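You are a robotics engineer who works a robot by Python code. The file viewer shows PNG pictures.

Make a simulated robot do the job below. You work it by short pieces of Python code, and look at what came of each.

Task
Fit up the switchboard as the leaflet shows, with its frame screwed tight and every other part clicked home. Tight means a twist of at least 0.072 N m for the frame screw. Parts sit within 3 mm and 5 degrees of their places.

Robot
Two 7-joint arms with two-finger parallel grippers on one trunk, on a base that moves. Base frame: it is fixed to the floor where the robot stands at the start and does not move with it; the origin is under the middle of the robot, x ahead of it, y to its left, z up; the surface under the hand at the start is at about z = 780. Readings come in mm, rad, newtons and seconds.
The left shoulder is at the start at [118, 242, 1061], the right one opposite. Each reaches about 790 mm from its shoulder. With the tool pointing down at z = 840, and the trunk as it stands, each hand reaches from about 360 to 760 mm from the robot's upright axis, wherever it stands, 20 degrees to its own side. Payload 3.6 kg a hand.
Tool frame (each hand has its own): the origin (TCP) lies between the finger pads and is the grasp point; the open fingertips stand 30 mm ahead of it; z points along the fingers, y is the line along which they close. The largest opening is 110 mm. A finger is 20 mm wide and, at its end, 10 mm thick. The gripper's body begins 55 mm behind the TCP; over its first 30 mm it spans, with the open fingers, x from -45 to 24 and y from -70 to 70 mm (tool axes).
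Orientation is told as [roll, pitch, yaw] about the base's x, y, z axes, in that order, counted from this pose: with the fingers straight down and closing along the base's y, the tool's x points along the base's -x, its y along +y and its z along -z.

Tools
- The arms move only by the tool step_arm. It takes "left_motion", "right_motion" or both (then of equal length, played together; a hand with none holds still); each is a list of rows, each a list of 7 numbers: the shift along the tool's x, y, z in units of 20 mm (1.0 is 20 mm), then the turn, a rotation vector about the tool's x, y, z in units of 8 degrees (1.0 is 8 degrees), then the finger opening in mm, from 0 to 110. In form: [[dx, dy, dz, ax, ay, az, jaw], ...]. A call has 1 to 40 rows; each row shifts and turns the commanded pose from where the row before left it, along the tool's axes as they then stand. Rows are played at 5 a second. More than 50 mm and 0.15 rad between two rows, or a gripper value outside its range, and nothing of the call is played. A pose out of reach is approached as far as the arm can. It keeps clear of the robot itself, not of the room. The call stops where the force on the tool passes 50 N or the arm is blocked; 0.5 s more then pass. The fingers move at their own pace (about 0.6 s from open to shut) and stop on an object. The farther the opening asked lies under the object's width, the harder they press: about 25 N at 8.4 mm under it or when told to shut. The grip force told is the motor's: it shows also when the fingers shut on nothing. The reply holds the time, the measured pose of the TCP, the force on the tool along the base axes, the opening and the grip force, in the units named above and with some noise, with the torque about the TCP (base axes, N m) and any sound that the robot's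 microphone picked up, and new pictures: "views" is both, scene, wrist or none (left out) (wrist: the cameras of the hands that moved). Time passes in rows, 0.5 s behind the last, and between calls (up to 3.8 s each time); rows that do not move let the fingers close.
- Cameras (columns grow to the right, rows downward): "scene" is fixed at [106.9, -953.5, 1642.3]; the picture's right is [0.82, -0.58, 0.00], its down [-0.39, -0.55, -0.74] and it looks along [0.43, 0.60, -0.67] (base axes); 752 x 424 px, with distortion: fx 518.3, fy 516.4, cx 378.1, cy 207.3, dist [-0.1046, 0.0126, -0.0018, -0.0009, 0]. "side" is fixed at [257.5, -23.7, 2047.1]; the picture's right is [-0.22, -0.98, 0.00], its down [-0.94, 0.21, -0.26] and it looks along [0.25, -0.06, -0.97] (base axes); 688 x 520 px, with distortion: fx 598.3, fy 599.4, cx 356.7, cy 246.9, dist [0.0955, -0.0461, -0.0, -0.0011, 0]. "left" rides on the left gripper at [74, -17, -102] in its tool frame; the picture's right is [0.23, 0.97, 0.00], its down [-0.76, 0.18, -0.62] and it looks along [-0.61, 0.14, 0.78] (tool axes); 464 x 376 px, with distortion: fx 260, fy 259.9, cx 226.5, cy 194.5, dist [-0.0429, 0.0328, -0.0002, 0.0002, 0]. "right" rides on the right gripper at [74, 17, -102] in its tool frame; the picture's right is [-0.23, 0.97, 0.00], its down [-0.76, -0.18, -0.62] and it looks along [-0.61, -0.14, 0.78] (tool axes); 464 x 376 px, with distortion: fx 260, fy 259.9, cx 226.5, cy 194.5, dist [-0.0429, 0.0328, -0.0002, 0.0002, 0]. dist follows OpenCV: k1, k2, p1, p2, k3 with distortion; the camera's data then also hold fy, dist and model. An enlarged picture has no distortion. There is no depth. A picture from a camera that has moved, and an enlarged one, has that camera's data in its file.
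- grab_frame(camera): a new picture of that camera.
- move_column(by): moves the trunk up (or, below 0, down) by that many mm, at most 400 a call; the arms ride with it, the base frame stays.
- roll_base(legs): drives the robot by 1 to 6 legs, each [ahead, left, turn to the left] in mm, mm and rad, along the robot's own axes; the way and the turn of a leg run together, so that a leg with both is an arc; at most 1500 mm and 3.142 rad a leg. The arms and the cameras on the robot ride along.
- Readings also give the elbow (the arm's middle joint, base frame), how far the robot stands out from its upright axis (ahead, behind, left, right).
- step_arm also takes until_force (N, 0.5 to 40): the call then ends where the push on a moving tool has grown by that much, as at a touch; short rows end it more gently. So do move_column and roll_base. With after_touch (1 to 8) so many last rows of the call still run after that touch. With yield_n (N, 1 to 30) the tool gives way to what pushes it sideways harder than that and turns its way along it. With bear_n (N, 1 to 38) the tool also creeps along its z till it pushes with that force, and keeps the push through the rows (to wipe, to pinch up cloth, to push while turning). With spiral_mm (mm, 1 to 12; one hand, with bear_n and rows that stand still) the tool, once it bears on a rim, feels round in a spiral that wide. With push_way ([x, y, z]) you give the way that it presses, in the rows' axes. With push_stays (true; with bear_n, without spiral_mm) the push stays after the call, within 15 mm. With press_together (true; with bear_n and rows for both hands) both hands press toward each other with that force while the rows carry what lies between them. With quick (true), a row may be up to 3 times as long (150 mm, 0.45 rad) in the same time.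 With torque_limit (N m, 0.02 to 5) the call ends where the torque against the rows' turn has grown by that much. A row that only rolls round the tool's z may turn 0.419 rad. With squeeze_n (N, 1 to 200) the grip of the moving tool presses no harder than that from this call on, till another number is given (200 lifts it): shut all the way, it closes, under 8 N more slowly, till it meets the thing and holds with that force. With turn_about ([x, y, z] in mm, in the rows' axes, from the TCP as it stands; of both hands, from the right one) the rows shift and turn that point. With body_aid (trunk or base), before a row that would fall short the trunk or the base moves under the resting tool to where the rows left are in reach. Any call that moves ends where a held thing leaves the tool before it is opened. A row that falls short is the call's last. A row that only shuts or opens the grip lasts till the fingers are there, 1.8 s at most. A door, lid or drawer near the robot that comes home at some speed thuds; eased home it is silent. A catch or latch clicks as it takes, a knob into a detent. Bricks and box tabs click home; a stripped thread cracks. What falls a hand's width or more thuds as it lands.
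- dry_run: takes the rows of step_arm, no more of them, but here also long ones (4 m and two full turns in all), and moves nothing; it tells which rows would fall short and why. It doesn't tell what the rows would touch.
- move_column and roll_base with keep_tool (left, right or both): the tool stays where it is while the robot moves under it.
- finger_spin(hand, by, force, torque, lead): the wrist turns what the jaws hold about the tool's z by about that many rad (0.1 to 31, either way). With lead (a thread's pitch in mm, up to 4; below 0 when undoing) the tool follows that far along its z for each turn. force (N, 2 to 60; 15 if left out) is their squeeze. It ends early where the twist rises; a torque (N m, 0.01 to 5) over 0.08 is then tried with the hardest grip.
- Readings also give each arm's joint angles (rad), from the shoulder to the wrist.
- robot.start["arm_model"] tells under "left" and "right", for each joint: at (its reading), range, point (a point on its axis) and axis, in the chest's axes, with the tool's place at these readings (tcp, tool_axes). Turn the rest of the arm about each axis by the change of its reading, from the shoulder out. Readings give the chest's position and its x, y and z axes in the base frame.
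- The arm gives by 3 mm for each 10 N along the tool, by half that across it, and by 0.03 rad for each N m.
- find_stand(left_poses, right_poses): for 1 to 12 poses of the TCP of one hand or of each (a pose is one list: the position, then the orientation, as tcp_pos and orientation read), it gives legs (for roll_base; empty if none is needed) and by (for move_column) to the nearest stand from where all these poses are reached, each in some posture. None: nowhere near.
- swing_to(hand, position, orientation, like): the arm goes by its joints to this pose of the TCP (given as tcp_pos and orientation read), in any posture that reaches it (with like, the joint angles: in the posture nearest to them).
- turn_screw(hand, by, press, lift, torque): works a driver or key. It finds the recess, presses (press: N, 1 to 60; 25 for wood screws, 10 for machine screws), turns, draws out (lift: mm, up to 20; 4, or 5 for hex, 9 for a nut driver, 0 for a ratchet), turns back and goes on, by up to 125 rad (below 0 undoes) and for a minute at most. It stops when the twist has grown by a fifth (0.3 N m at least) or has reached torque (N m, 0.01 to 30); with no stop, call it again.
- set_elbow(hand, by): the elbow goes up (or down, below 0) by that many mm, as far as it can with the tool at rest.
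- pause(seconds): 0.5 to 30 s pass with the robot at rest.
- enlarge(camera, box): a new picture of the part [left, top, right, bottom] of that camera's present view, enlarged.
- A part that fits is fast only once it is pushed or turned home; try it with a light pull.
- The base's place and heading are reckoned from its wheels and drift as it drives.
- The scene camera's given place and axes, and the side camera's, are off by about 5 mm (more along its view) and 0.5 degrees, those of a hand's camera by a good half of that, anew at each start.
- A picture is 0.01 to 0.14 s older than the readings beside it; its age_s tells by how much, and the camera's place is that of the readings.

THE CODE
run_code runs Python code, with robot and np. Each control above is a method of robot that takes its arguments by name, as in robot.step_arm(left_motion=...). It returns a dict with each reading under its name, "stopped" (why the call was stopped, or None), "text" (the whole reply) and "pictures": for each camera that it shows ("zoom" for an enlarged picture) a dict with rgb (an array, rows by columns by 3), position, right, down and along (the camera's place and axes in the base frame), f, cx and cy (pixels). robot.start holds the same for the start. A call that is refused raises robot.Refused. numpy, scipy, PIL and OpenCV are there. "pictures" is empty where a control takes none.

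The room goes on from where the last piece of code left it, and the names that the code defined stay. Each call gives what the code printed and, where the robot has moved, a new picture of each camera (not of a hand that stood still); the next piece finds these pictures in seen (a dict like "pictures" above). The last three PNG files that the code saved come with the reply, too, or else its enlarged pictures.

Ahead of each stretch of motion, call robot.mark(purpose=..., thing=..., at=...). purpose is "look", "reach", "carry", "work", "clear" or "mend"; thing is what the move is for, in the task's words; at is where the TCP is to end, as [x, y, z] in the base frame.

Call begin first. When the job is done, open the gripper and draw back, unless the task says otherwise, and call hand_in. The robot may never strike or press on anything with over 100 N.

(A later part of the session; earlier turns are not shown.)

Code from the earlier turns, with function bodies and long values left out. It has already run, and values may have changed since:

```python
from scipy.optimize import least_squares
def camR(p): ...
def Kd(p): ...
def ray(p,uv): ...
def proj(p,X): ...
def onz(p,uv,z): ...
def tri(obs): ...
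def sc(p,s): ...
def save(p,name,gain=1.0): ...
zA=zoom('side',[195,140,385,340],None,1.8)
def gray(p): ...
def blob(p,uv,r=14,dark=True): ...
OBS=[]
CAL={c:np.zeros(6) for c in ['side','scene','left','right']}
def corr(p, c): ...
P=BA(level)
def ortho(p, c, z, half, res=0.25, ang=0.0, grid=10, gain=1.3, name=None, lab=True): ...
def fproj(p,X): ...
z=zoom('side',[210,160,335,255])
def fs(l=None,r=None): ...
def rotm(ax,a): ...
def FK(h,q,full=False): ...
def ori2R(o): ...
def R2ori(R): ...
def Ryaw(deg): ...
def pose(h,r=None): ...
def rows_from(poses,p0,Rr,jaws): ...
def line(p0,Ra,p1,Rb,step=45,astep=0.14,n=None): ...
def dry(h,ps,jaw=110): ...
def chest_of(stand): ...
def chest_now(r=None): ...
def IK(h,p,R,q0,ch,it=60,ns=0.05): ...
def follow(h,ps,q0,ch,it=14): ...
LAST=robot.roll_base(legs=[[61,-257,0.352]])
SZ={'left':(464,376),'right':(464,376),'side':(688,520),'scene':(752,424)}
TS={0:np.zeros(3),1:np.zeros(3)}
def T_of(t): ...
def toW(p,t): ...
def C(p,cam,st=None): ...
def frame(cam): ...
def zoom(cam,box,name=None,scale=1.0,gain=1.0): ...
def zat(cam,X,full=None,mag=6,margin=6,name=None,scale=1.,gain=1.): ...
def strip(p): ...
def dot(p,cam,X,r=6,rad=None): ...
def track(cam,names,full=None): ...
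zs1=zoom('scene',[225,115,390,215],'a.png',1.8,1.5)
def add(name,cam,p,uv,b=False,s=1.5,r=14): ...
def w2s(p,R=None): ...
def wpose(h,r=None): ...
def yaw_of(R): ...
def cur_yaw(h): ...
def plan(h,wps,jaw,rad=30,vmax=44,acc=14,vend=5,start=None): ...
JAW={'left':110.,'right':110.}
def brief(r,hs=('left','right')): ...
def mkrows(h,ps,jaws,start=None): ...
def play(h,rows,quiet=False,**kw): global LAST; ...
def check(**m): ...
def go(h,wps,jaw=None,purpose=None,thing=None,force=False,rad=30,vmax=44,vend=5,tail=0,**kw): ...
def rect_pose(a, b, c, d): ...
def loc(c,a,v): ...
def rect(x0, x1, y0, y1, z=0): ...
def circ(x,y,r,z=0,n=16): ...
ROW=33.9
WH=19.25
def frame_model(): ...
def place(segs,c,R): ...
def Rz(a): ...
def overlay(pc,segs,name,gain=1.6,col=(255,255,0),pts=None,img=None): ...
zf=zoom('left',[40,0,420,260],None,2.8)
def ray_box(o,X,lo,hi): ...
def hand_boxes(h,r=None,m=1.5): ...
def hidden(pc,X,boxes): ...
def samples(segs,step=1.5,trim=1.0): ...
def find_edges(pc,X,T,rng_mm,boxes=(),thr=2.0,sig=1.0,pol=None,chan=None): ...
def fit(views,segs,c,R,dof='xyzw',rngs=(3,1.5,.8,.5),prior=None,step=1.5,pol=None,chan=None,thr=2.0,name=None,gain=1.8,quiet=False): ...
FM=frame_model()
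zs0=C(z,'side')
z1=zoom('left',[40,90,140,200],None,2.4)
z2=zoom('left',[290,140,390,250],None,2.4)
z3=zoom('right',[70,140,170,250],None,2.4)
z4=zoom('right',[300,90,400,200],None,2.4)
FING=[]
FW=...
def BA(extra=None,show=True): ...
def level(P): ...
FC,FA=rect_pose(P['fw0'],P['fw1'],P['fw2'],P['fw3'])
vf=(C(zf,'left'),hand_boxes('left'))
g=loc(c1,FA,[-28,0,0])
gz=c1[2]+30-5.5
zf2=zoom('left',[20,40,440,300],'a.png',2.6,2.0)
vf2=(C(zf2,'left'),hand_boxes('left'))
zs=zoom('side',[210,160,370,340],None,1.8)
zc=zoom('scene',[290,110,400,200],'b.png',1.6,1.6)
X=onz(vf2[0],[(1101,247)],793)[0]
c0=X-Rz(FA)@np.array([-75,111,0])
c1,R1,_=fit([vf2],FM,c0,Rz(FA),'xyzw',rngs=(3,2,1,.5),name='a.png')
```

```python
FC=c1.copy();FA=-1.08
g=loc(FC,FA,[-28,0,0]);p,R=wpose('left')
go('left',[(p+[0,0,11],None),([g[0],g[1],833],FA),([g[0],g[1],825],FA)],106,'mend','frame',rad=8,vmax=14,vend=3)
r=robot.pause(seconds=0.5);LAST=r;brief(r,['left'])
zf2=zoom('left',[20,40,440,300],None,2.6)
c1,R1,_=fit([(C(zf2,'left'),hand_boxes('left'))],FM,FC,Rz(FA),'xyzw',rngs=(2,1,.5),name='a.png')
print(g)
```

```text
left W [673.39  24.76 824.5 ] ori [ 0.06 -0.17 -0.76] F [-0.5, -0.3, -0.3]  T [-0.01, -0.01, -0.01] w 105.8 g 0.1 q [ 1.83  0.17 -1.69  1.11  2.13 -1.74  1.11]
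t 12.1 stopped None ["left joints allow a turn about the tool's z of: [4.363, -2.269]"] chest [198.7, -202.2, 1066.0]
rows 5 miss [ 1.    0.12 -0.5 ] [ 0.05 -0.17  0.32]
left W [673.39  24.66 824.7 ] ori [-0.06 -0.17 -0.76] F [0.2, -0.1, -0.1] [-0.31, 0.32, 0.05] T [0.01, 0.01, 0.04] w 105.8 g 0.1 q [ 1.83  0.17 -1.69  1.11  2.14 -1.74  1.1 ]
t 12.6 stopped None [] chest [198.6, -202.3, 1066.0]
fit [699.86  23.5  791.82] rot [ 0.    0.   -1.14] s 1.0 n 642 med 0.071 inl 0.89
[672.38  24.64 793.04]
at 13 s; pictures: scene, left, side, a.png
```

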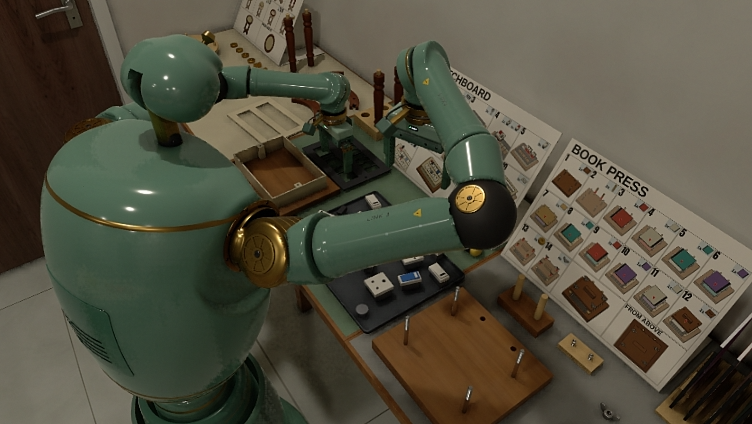

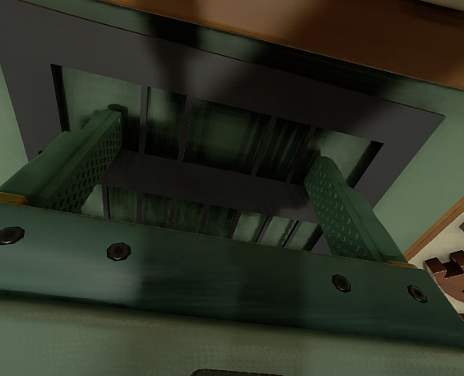

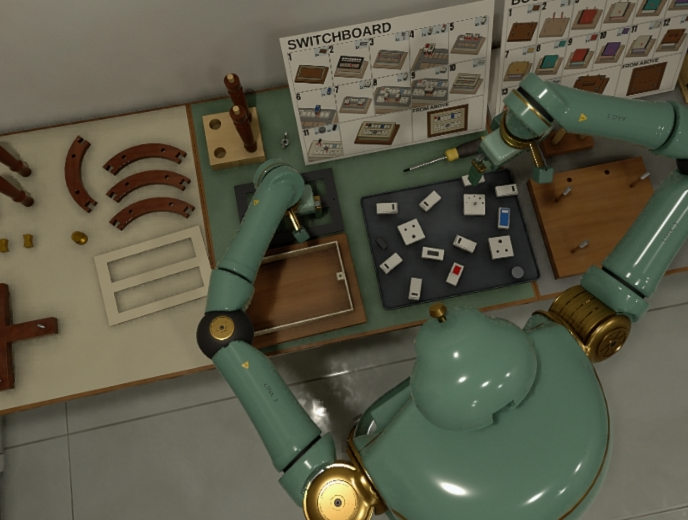

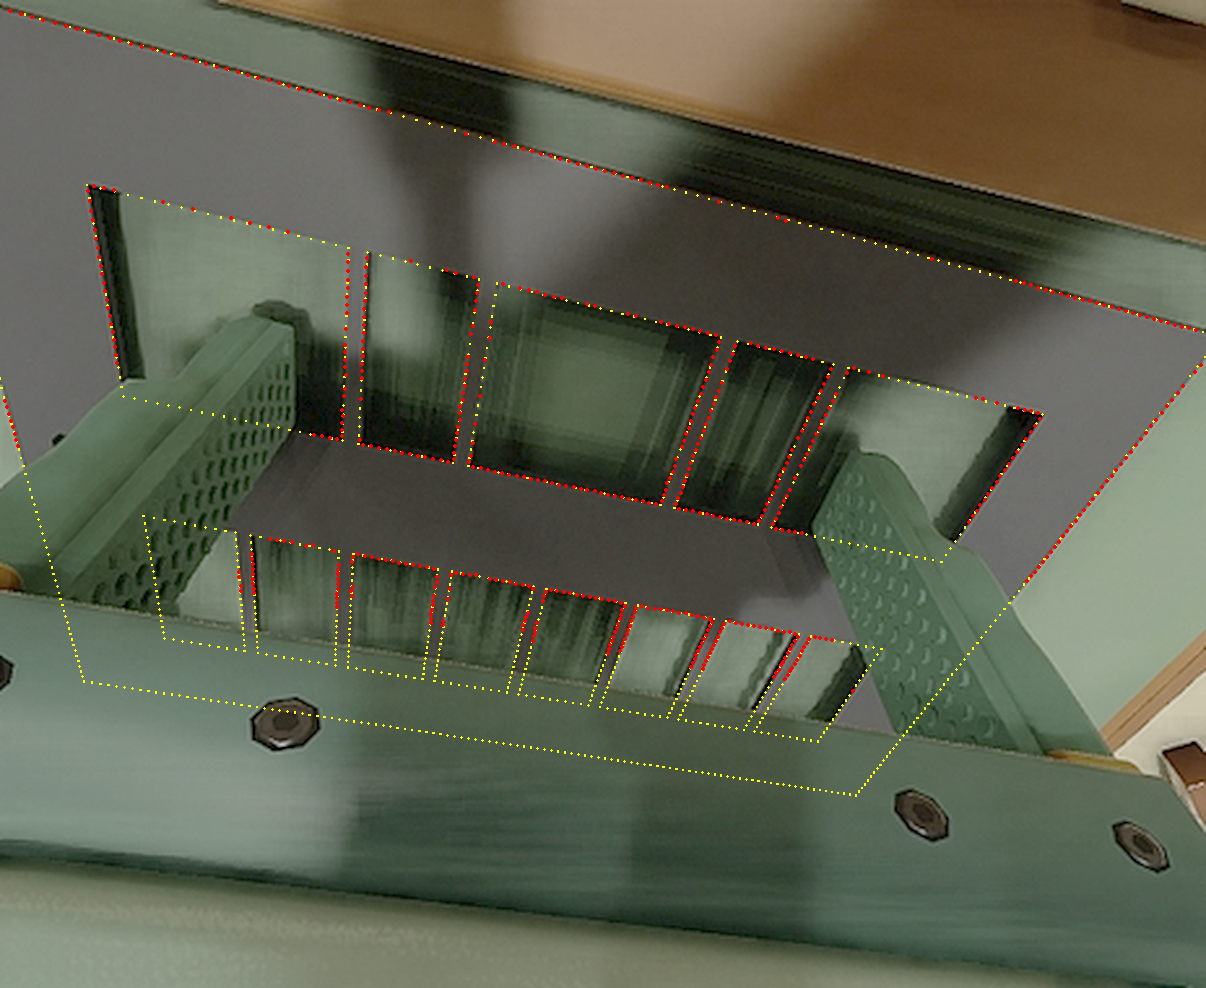

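```python
def relrows(h,d,dyaw=0,n=1,jaw=None):
    R=wpose(h)[1];jaw=JAW[h] if jaw is None else jaw
    return [[*map(float,R.T@np.array(d,float)/n/20),*map(float,R.T@np.array([0,0,dyaw/n/8])),float(jaw)] for _ in range(n)]
def hold(h,n,jaw=None): return [[0,0,0,0,0,0,float(JAW[h] if jaw is None else jaw)] for _ in range(n)]
robot.mark(purpose='reach',thing='frame',at=[float(v) for v in w2s([672,24,816.5])])
r=play('left',relrows('left',[-1.2,-.6,-2],-0.3)+relrows('left',[0,0,-6],n=3),until_force=4)
if not r['stopped']:
    r=play('left',hold('left',2,80))
    zf2=zoom('left',[20,40,440,300],None,2.6)
    c1,R1,_=fit([(C(zf2,'left'),hand_boxes('left'))],FM,FC,Rz(FA),'xyzuvw',rngs=(2,1,.5),name='a.png')
```

```text
left W [669.98  23.27 816.6 ] ori [-0.34  0.   -1.22] F [-0.9, 0.2, -0.3]  T [0.04, 0.05, -0.01] w 105.8 g 0.0 q [ 1.81  0.16 -1.69  1.11  2.12 -1.72  1.09]
t 13.9 stopped None ["left joints allow a turn about the tool's z of: [4.189, -2.269]"] chest [198.6, -202.2, 1066.0]
left W [672.08  23.86 816.4 ] ori [-0.34  0.   -1.22] F [-0.3, 0.4, -0.4] [0.06, 0.23, 0.06] T [0.0, -0.05, 0.0] w 92.3 g 24.9 q [ 1.81  0.16 -1.69  1.1   2.13 -1.73  1.09]
t 14.7 stopped None ["left joints allow a turn about the tool's z of: [4.189, -2.269]"] chest [198.6, -202.3, 1066.0]
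fit [700.16  24.76 793.01] rot [-0.13  0.51 -0.81] s 1.0 n 436 med 0.077 inl 0.84
at 15 s; pictures: scene, left, side, a.png
```

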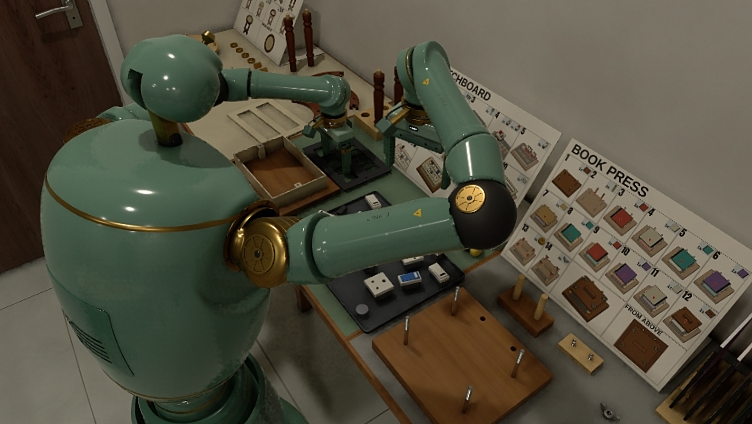

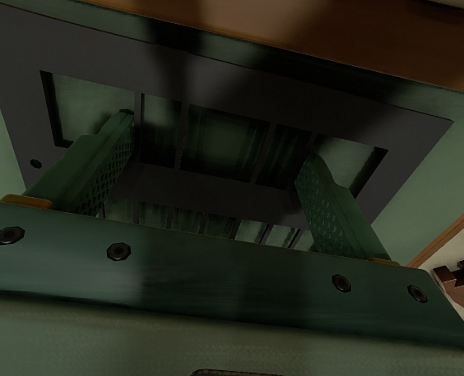

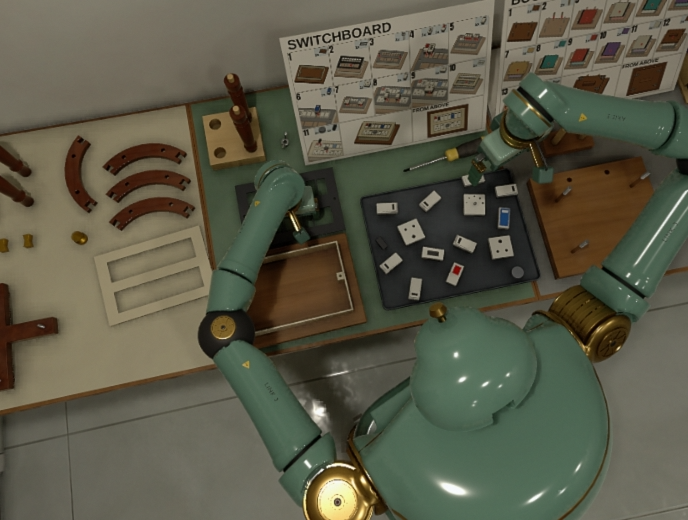

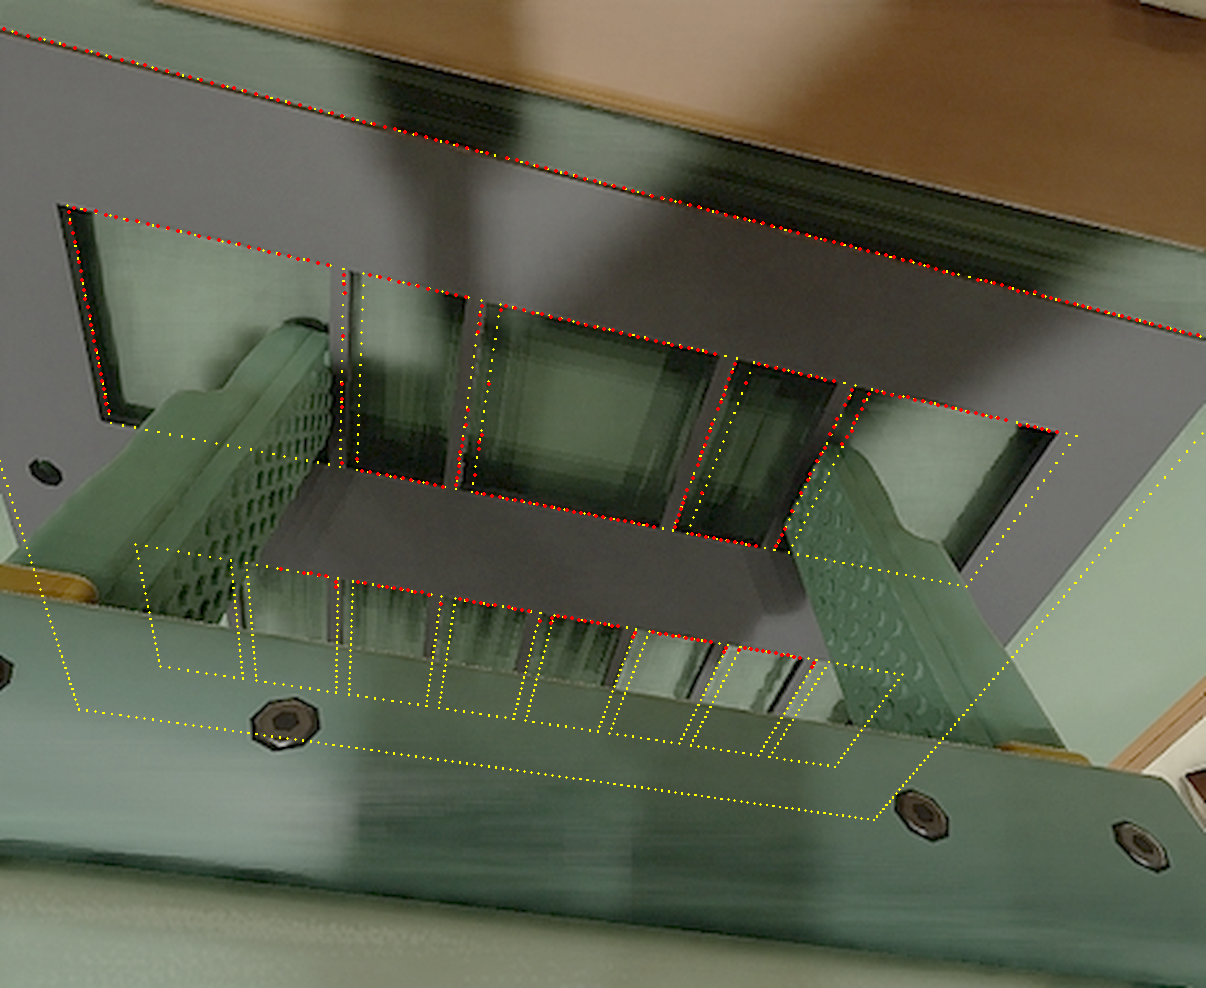

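```python
def score(views,segs,c,R,step=2.0):
    Xl,Tl,I=samples(segs,step);tot=0
    for pc,bx in views:
        X=c+Xl@R.T;e,n,ok,ppm=find_edges(pc,X,Tl@R.T,.6,bx);d=np.abs(((fproj(pc,X)-e)*n).sum(1))/ppm
        tot+=(ok&(d<.25)).sum()
    return tot
def mfit(views,segs,c,R,dof,starts,**kw):
    nm=kw.pop('name',None);best=None
    for s in starts:
        o=fit(views,segs,np.array(c)+s,R,dof,quiet=True,**kw);k=score(views,segs,o[0],o[1])
        if best is None or k>best[0]:best=(k,o)
    kw['rngs']=(.6,.5);return fit(views,segs,best[1][0],best[1][1],dof,name=nm,**kw)
ST=[(a,b,0) for a in(-2,0,2) for b in(-3,-1.5,0,1.5,3)]
c1,R1,_=mfit([(C(zf2,'left'),hand_boxes('left'))],FM,FC,Rz(FA),'xyzw',ST,rngs=(1.5,.8,.5),name='a.png')
p,R=wpose('left');print('in tool',R.T@(c1-p))
zb=zoom('side',[215,225,375,335],None,1.5);zb2=zoom('scene',[225,125,350,215],None,1.5)
BC,BAng=rect_pose(P['bFL'],P['bFR'],P['bNL'],P['bNR']);print(BC,BAng)
ortho(C(zs1,'scene'),BC,BC[2],(85,120),0.2,np.radians(BAng),name='b.png',gain=1.5)
```

```text
fit [700.29  21.76 792.81] rot [ 0.    0.   -0.77] s 1.0 n 533 med 0.114 inl 0.72
in tool [-28.25  -1.35  23.6 ]
[513.8   48.82 840.07] 0.7230440893873521
at 15 s; pictures: a.png, b.png
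```

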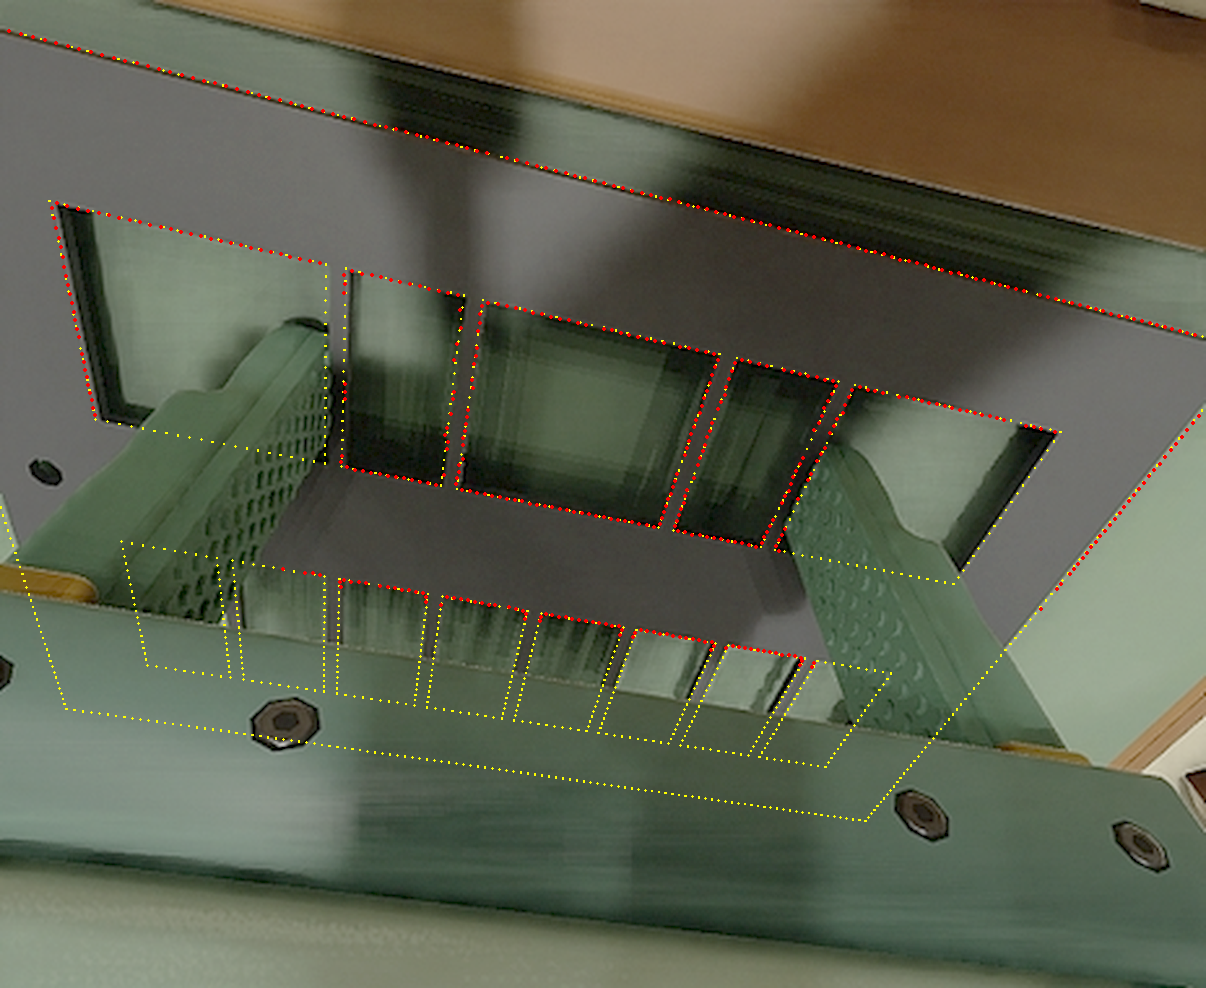

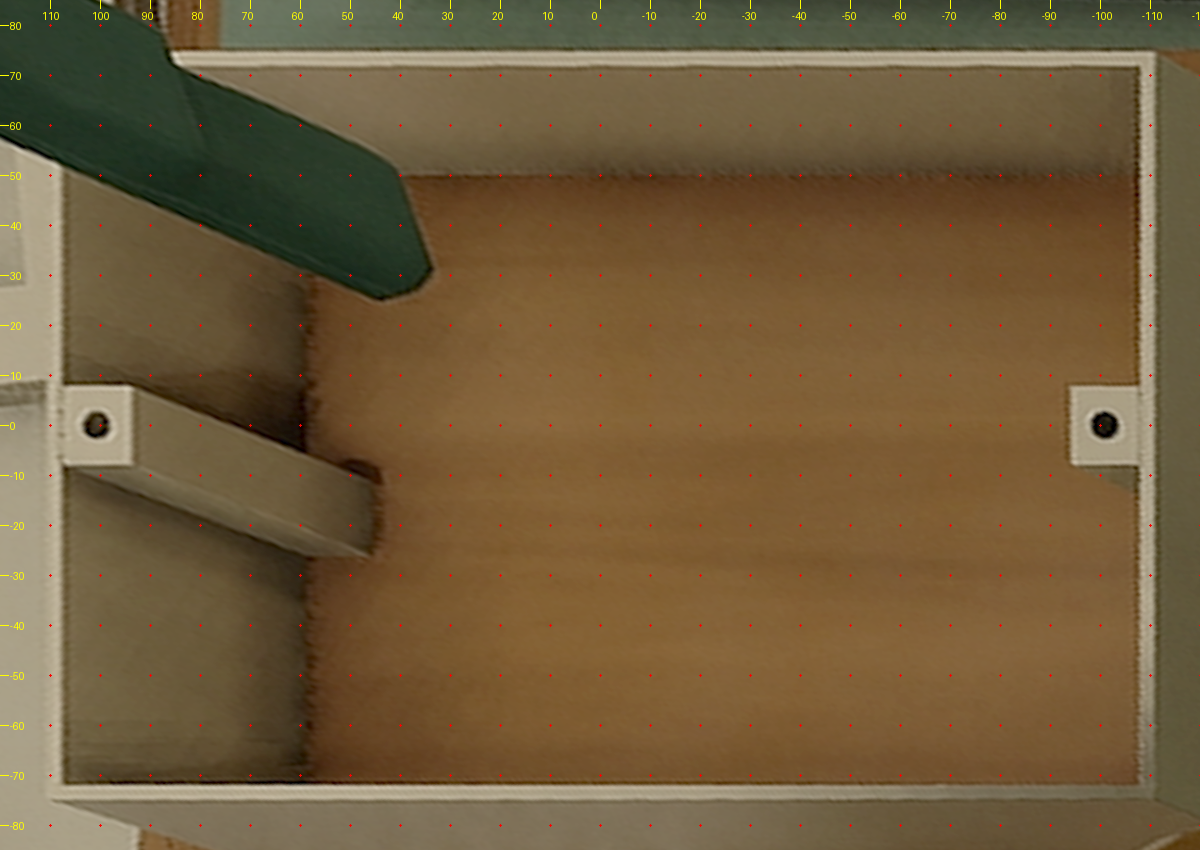

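```python
p,R=wpose('left');t=loc(BC,BAng,[-28.25,0,0])
go('left',[([p[0],p[1],897],None),([t[0],t[1],897],BAng-0.3),([t[0],t[1],877],BAng-0.3)],80,'carry','frame',rad=25,vmax=30,vend=3,tail=1)
def tiles(cam,box,mag=3):
    W,H=SZ[cam];w,h=W/mag,H/mag;nx=max(1,int(np.ceil((box[2]-box[0])/w)));ny=max(1,int(np.ceil((box[3]-box[1])/h)))
    xs=np.linspace(box[0],box[2]-w,nx) if nx>1 else [(box[0]+box[2]-w)/2];ys=np.linspace(box[1],box[3]-h,ny) if ny>1 else [(box[1]+box[3]-h)/2]
    return [zoom(cam,[x,y,x+w,y+h]) for x in np.clip(xs,0,W-w) for y in np.clip(ys,0,H-h)]
zf3=zoom('left',[0,0,464,260],'a.png',2.8,2.0)
zc=zoom('scene',[220,115,355,220],'b.png',1.8,1.6)
```

```text
left W [484.74  47.99 876.8 ] ori [0.   0.17 0.38] F [0.8, -0.2, -0.5]  T [0.02, 0.03, 0.0] w 92.3 g 24.3 q [ 2.03  0.67 -1.76  2.09  2.19 -1.73  1.57]
t 17.7 stopped None ["left joints allow a turn about the tool's z of: [5.236, -1.92]"] chest [198.6, -202.2, 1066.0]
rows 13 miss [-0.81 -0.47 -0.2 ] [-0.    0.17 -0.04]
at 18 s; pictures: scene, left, side, a.png, b.png
```

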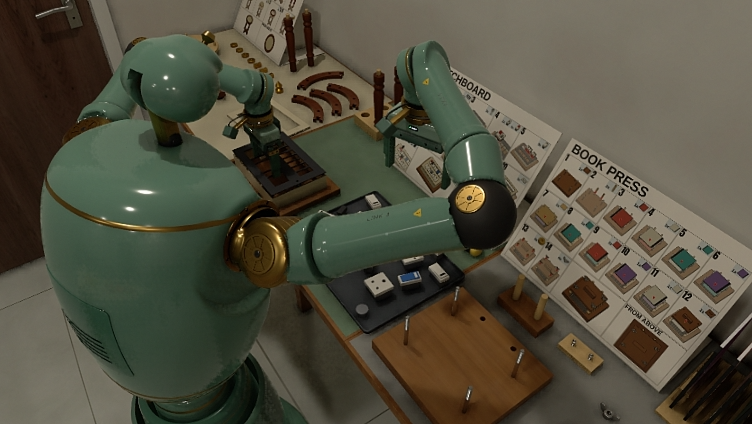

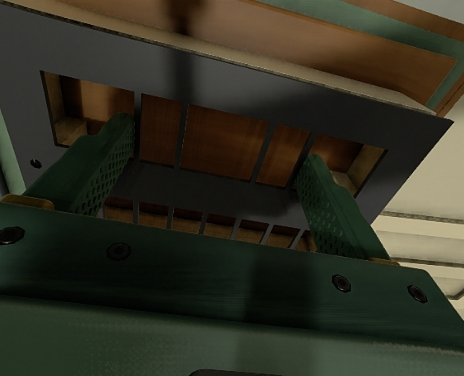

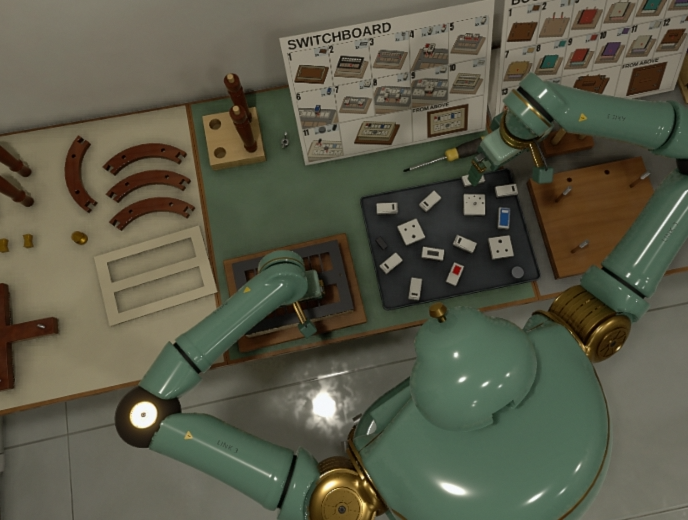

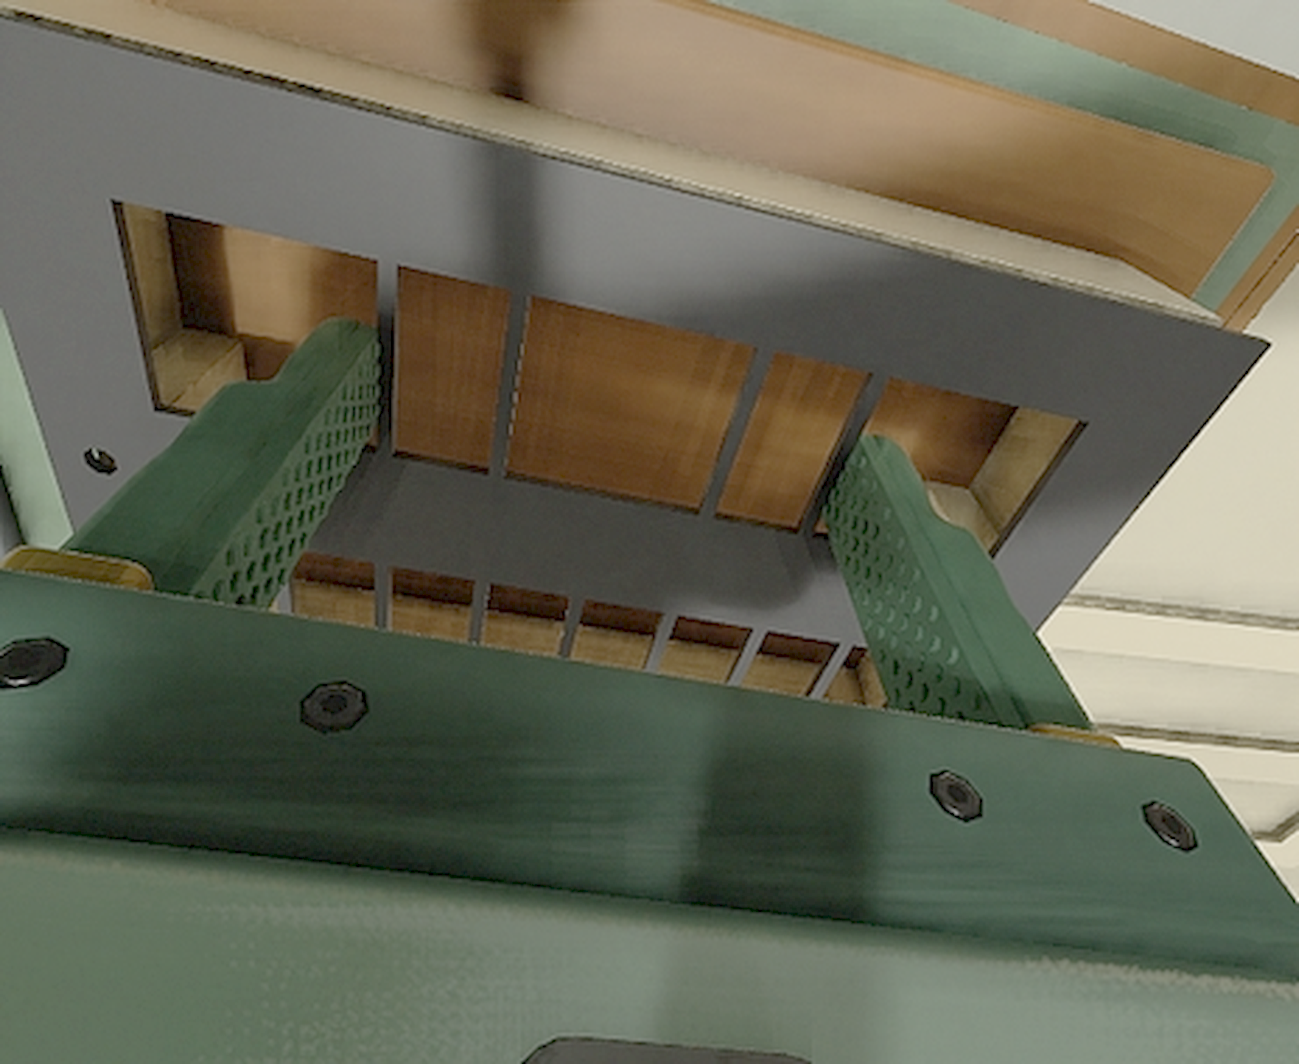

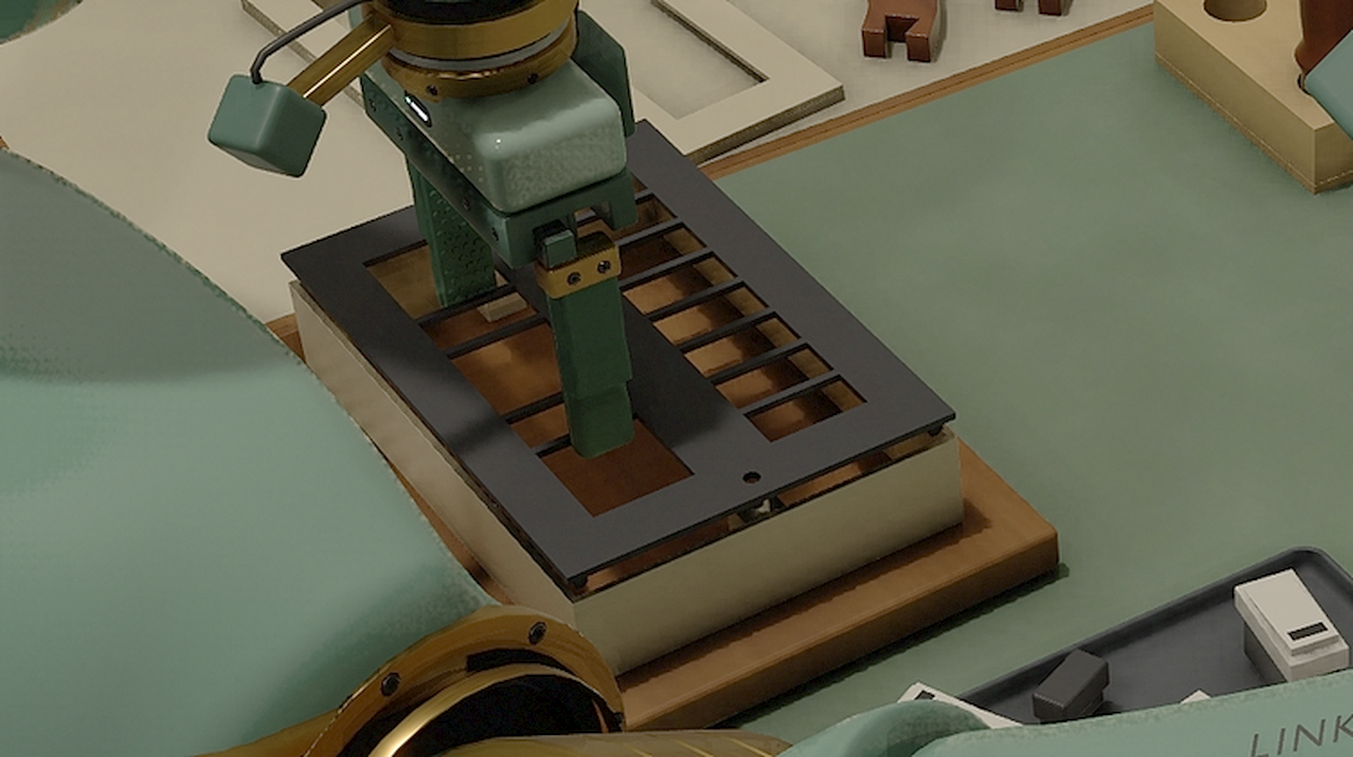

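```python
BM=rect(-75,75,-111,111)+rect(-72,72,-108,108)+circ(0,101,2.5,n=8)+circ(0,-101,2.5,n=8)
vb=[(C(zs1,'scene'),[]),(C(zA,'side'),[]),(C(zb,'side'),[])]
cb,Rb,_=fit(vb,BM,BC,Rz(BAng),'xyzw',rngs=(1.2,.8,.5))
cb2,Rb2,sb=fit(vb,BM,BC,Rz(BAng),'xyzws',rngs=(1.2,.8,.5))
zs=zoom('side',[220,230,370,345],None,1.5)
hb=hand_boxes('left',m=4)
vv=[(C(zc,'scene'),hb),(C(zs,'side'),hb)]
p,R=wpose('left');c0=p+R@np.array([-28.25,-1,23.6])
cf,Rf,_=mfit(vv,FM,c0,Rz(0.7),'xyzuvw',ST,rngs=(1.5,.8,.5),name='a.png')
fit(vv[::-1],FM,cf,Rf,'xyzuvws',rngs=(.8,.5),name='b.png')
vl=[(C(t_,'left'),hand_boxes('left')) for t_ in tiles('left',[0,0,464,240],2.2)]
cl,Rl,_=mfit(vl,FM,c0,Rz(0.7),'xyzuvw',[(0,b,zz) for b in(-1.5,0,1.5) for zz in (-1.5,0)],rngs=(1.5,.8,.5))
print('in tool',R.T@(cl-p),R.T@(cf-p))
overlay(C(zf3,'left'),place(FM,cl,Rl)+place(BM[:4],cb,Rb),'c.png',2)
```

```text
fit [513.7   48.53 840.01] rot [0.   0.   0.71] s 1.0 n 2239 med 0.122 inl 0.68
fit [513.65  48.39 840.25] rot [0.  0.  0.7] s 0.9984 n 2298 med 0.074 inl 0.91
fit [512.96  47.69 853.05] rot [0.23 0.26 0.75] s 1.0 n 1538 med 0.068 inl 0.88
fit [512.93  47.47 853.22] rot [0.31 0.18 0.72] s 0.998 n 1596 med 0.07 inl 0.89
fit [513.04  47.04 851.98] rot [ 0.42 -0.15  0.66] s 1.0 n 1350 med 0.055 inl 0.94
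in tool [-28.37  -1.14  24.73] [-28.29  -0.49  23.67]
at 18 s; pictures: a.png, b.png, c.png
```

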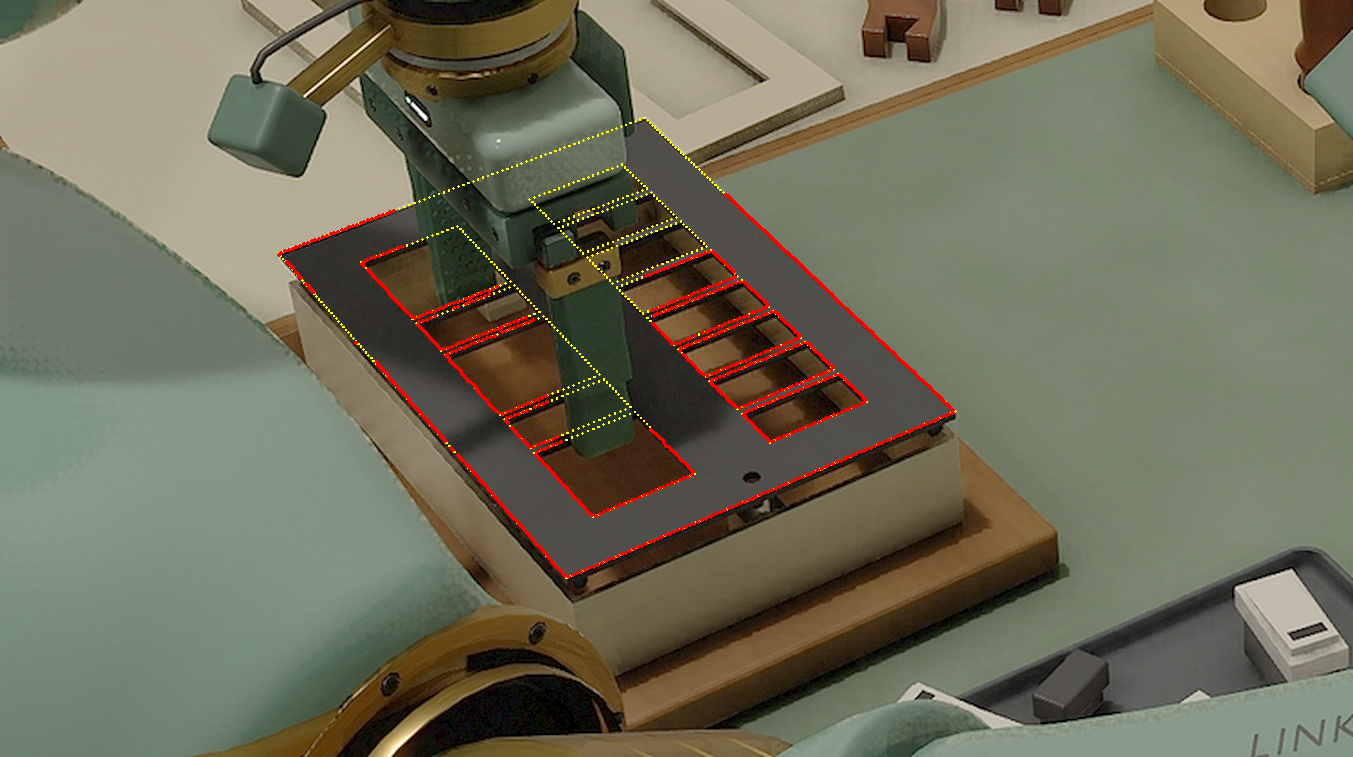

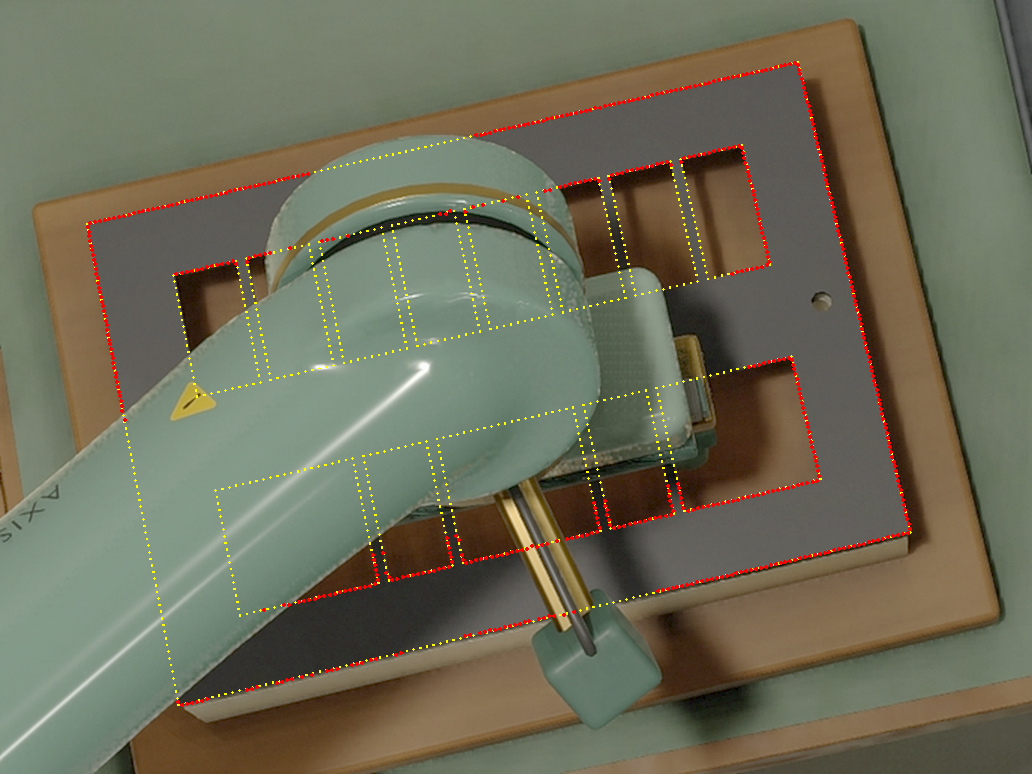

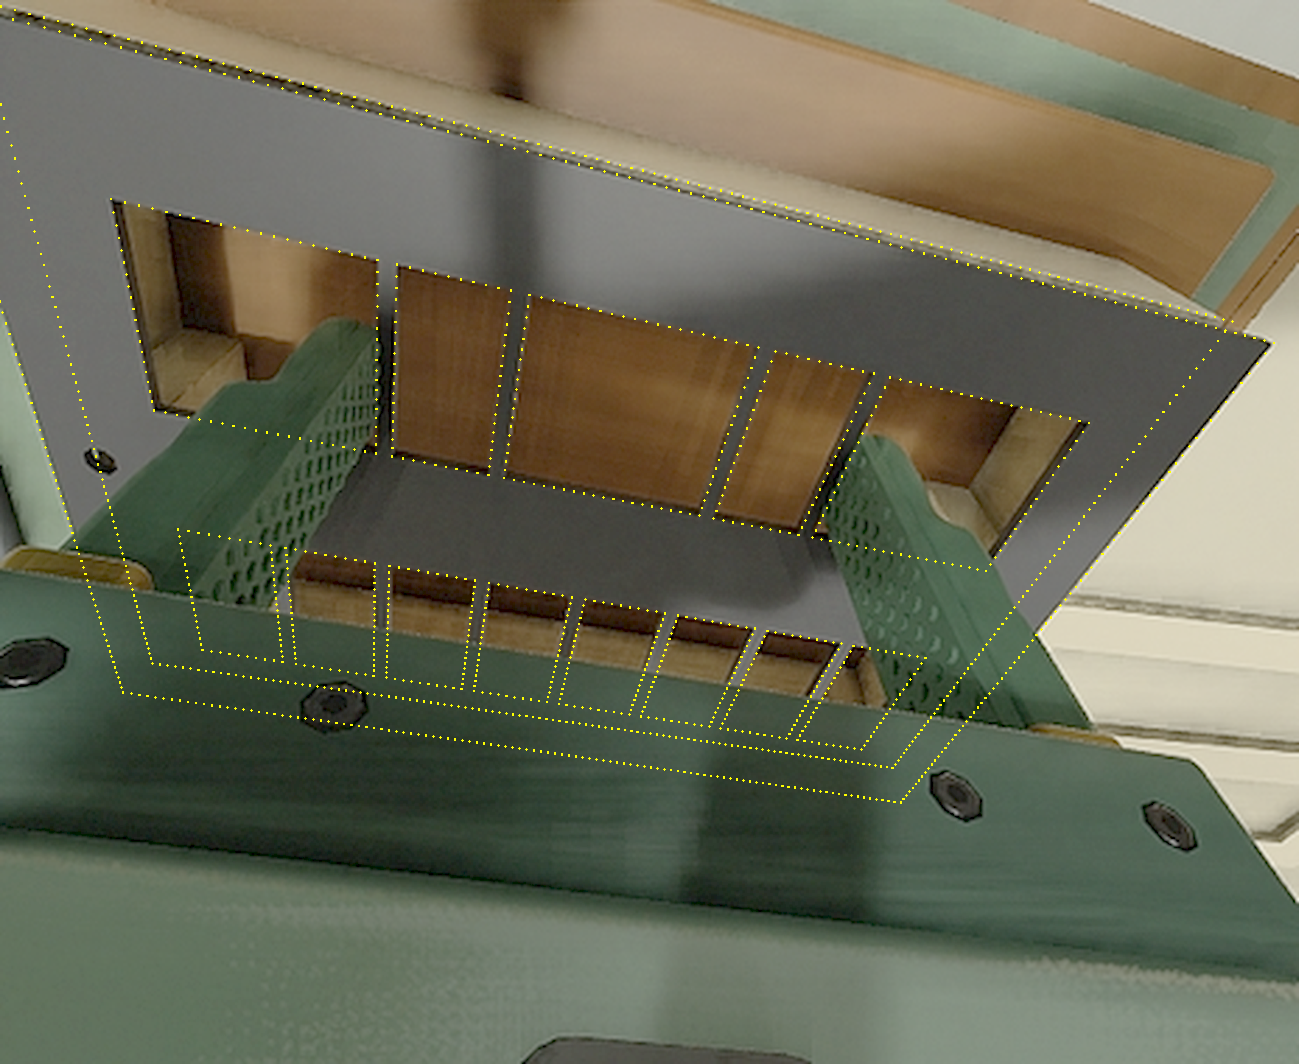

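```python
robot.mark(purpose='carry',thing='frame',at=[float(v) for v in w2s([485.5,48.9,866.5])])
r=play('left',relrows('left',[.73,.9,-2])+relrows('left',[0,0,-9.5],n=6)+hold('left',1),until_force=5)
zs=zoom('side',[220,230,370,345],None,1.5);zc=zoom('scene',[220,115,355,220],'b.png',1.8,1.6)
hb=hand_boxes('left',m=4);vv=[(C(zc,'scene'),hb),(C(zs,'side'),hb)]
cf,Rf,_=mfit(vv,FM,cb+[0,0,3],Rz(0.7),'xyzuvw',[(0,0,0),(0,0,3)],rngs=(1.5,.8,.5))
```

```text
left W [484.64  49.69 866.6 ] ori [-0.17  0.11  0.38] F [-0.2, 2.5, 1.4]  T [-0.14, 0.15, -0.02] w 92.3 g 25.1 q [ 2.    0.67 -1.76  2.09  2.16 -1.72  1.57]
t 19.5 stopped None ["left joints allow a turn about the tool's z of: [5.236, -1.92]"] chest [198.4, -202.1, 1066.1]
fit [513.17  47.92 843.34] rot [-0.08  0.09  0.72] s 1.0 n 1606 med 0.071 inl 0.9
at 20 s; pictures: scene, left, side, b.png
```

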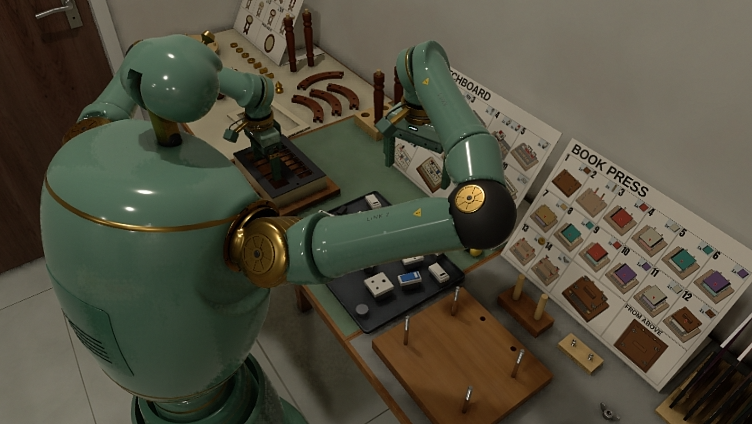

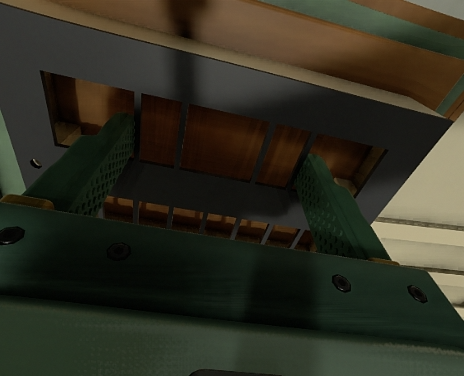

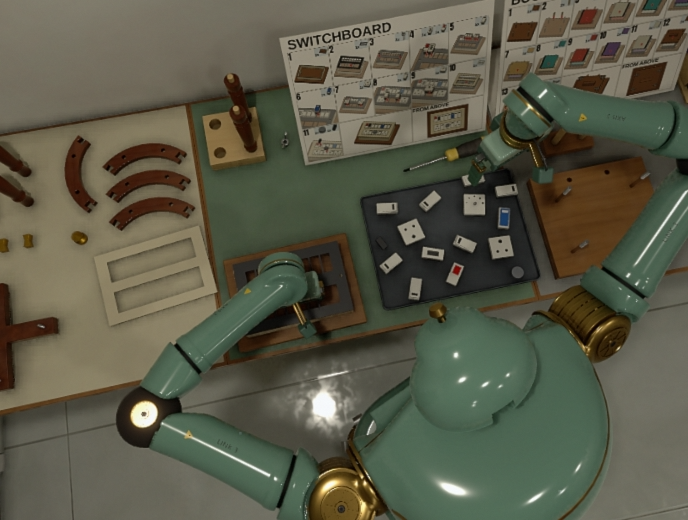

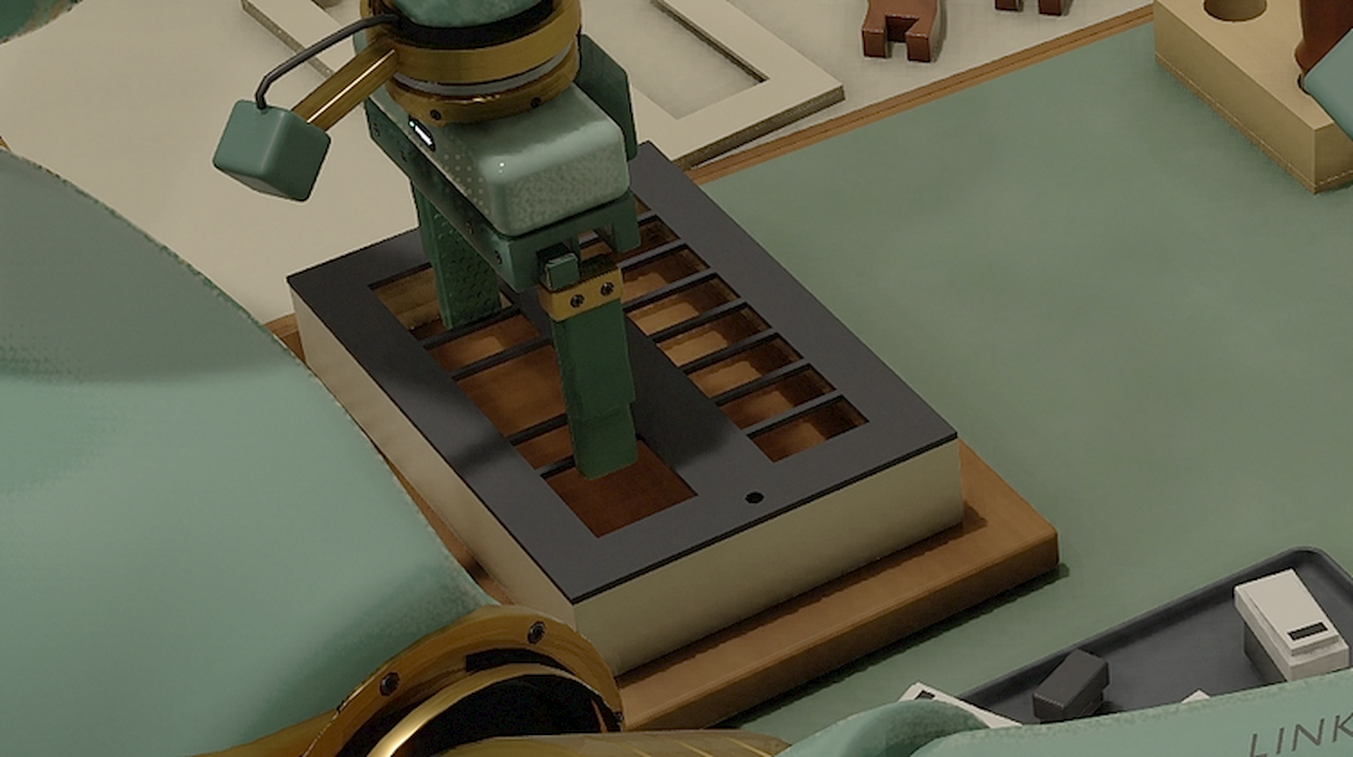

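```python
hR=cf+Rf@np.array([0,-101,0]);bR=cb+Rb@np.array([0,-101,0])
zz=zat('side',hR,mag=12,scale=1.5);o=overlay(C(zz,'side'),place(circ(0,-101,3),cf,Rf),None,2.2);overlay(C(zz,'side'),place(circ(0,-101,2.5),cb,Rb),'a.png',img=o,col=(0,255,255))
zz=zat('left',hR,mag=8,scale=2);o=overlay(C(zz,'left'),[],'b.png',2.4)
zz=zat('scene',cf+Rf@np.array([-75,-111,0]),mag=12,scale=1.5);overlay(C(zz,'scene'),[],'c.png',2)
```

```text
at 20 s; pictures: a.png, b.png, c.png
```

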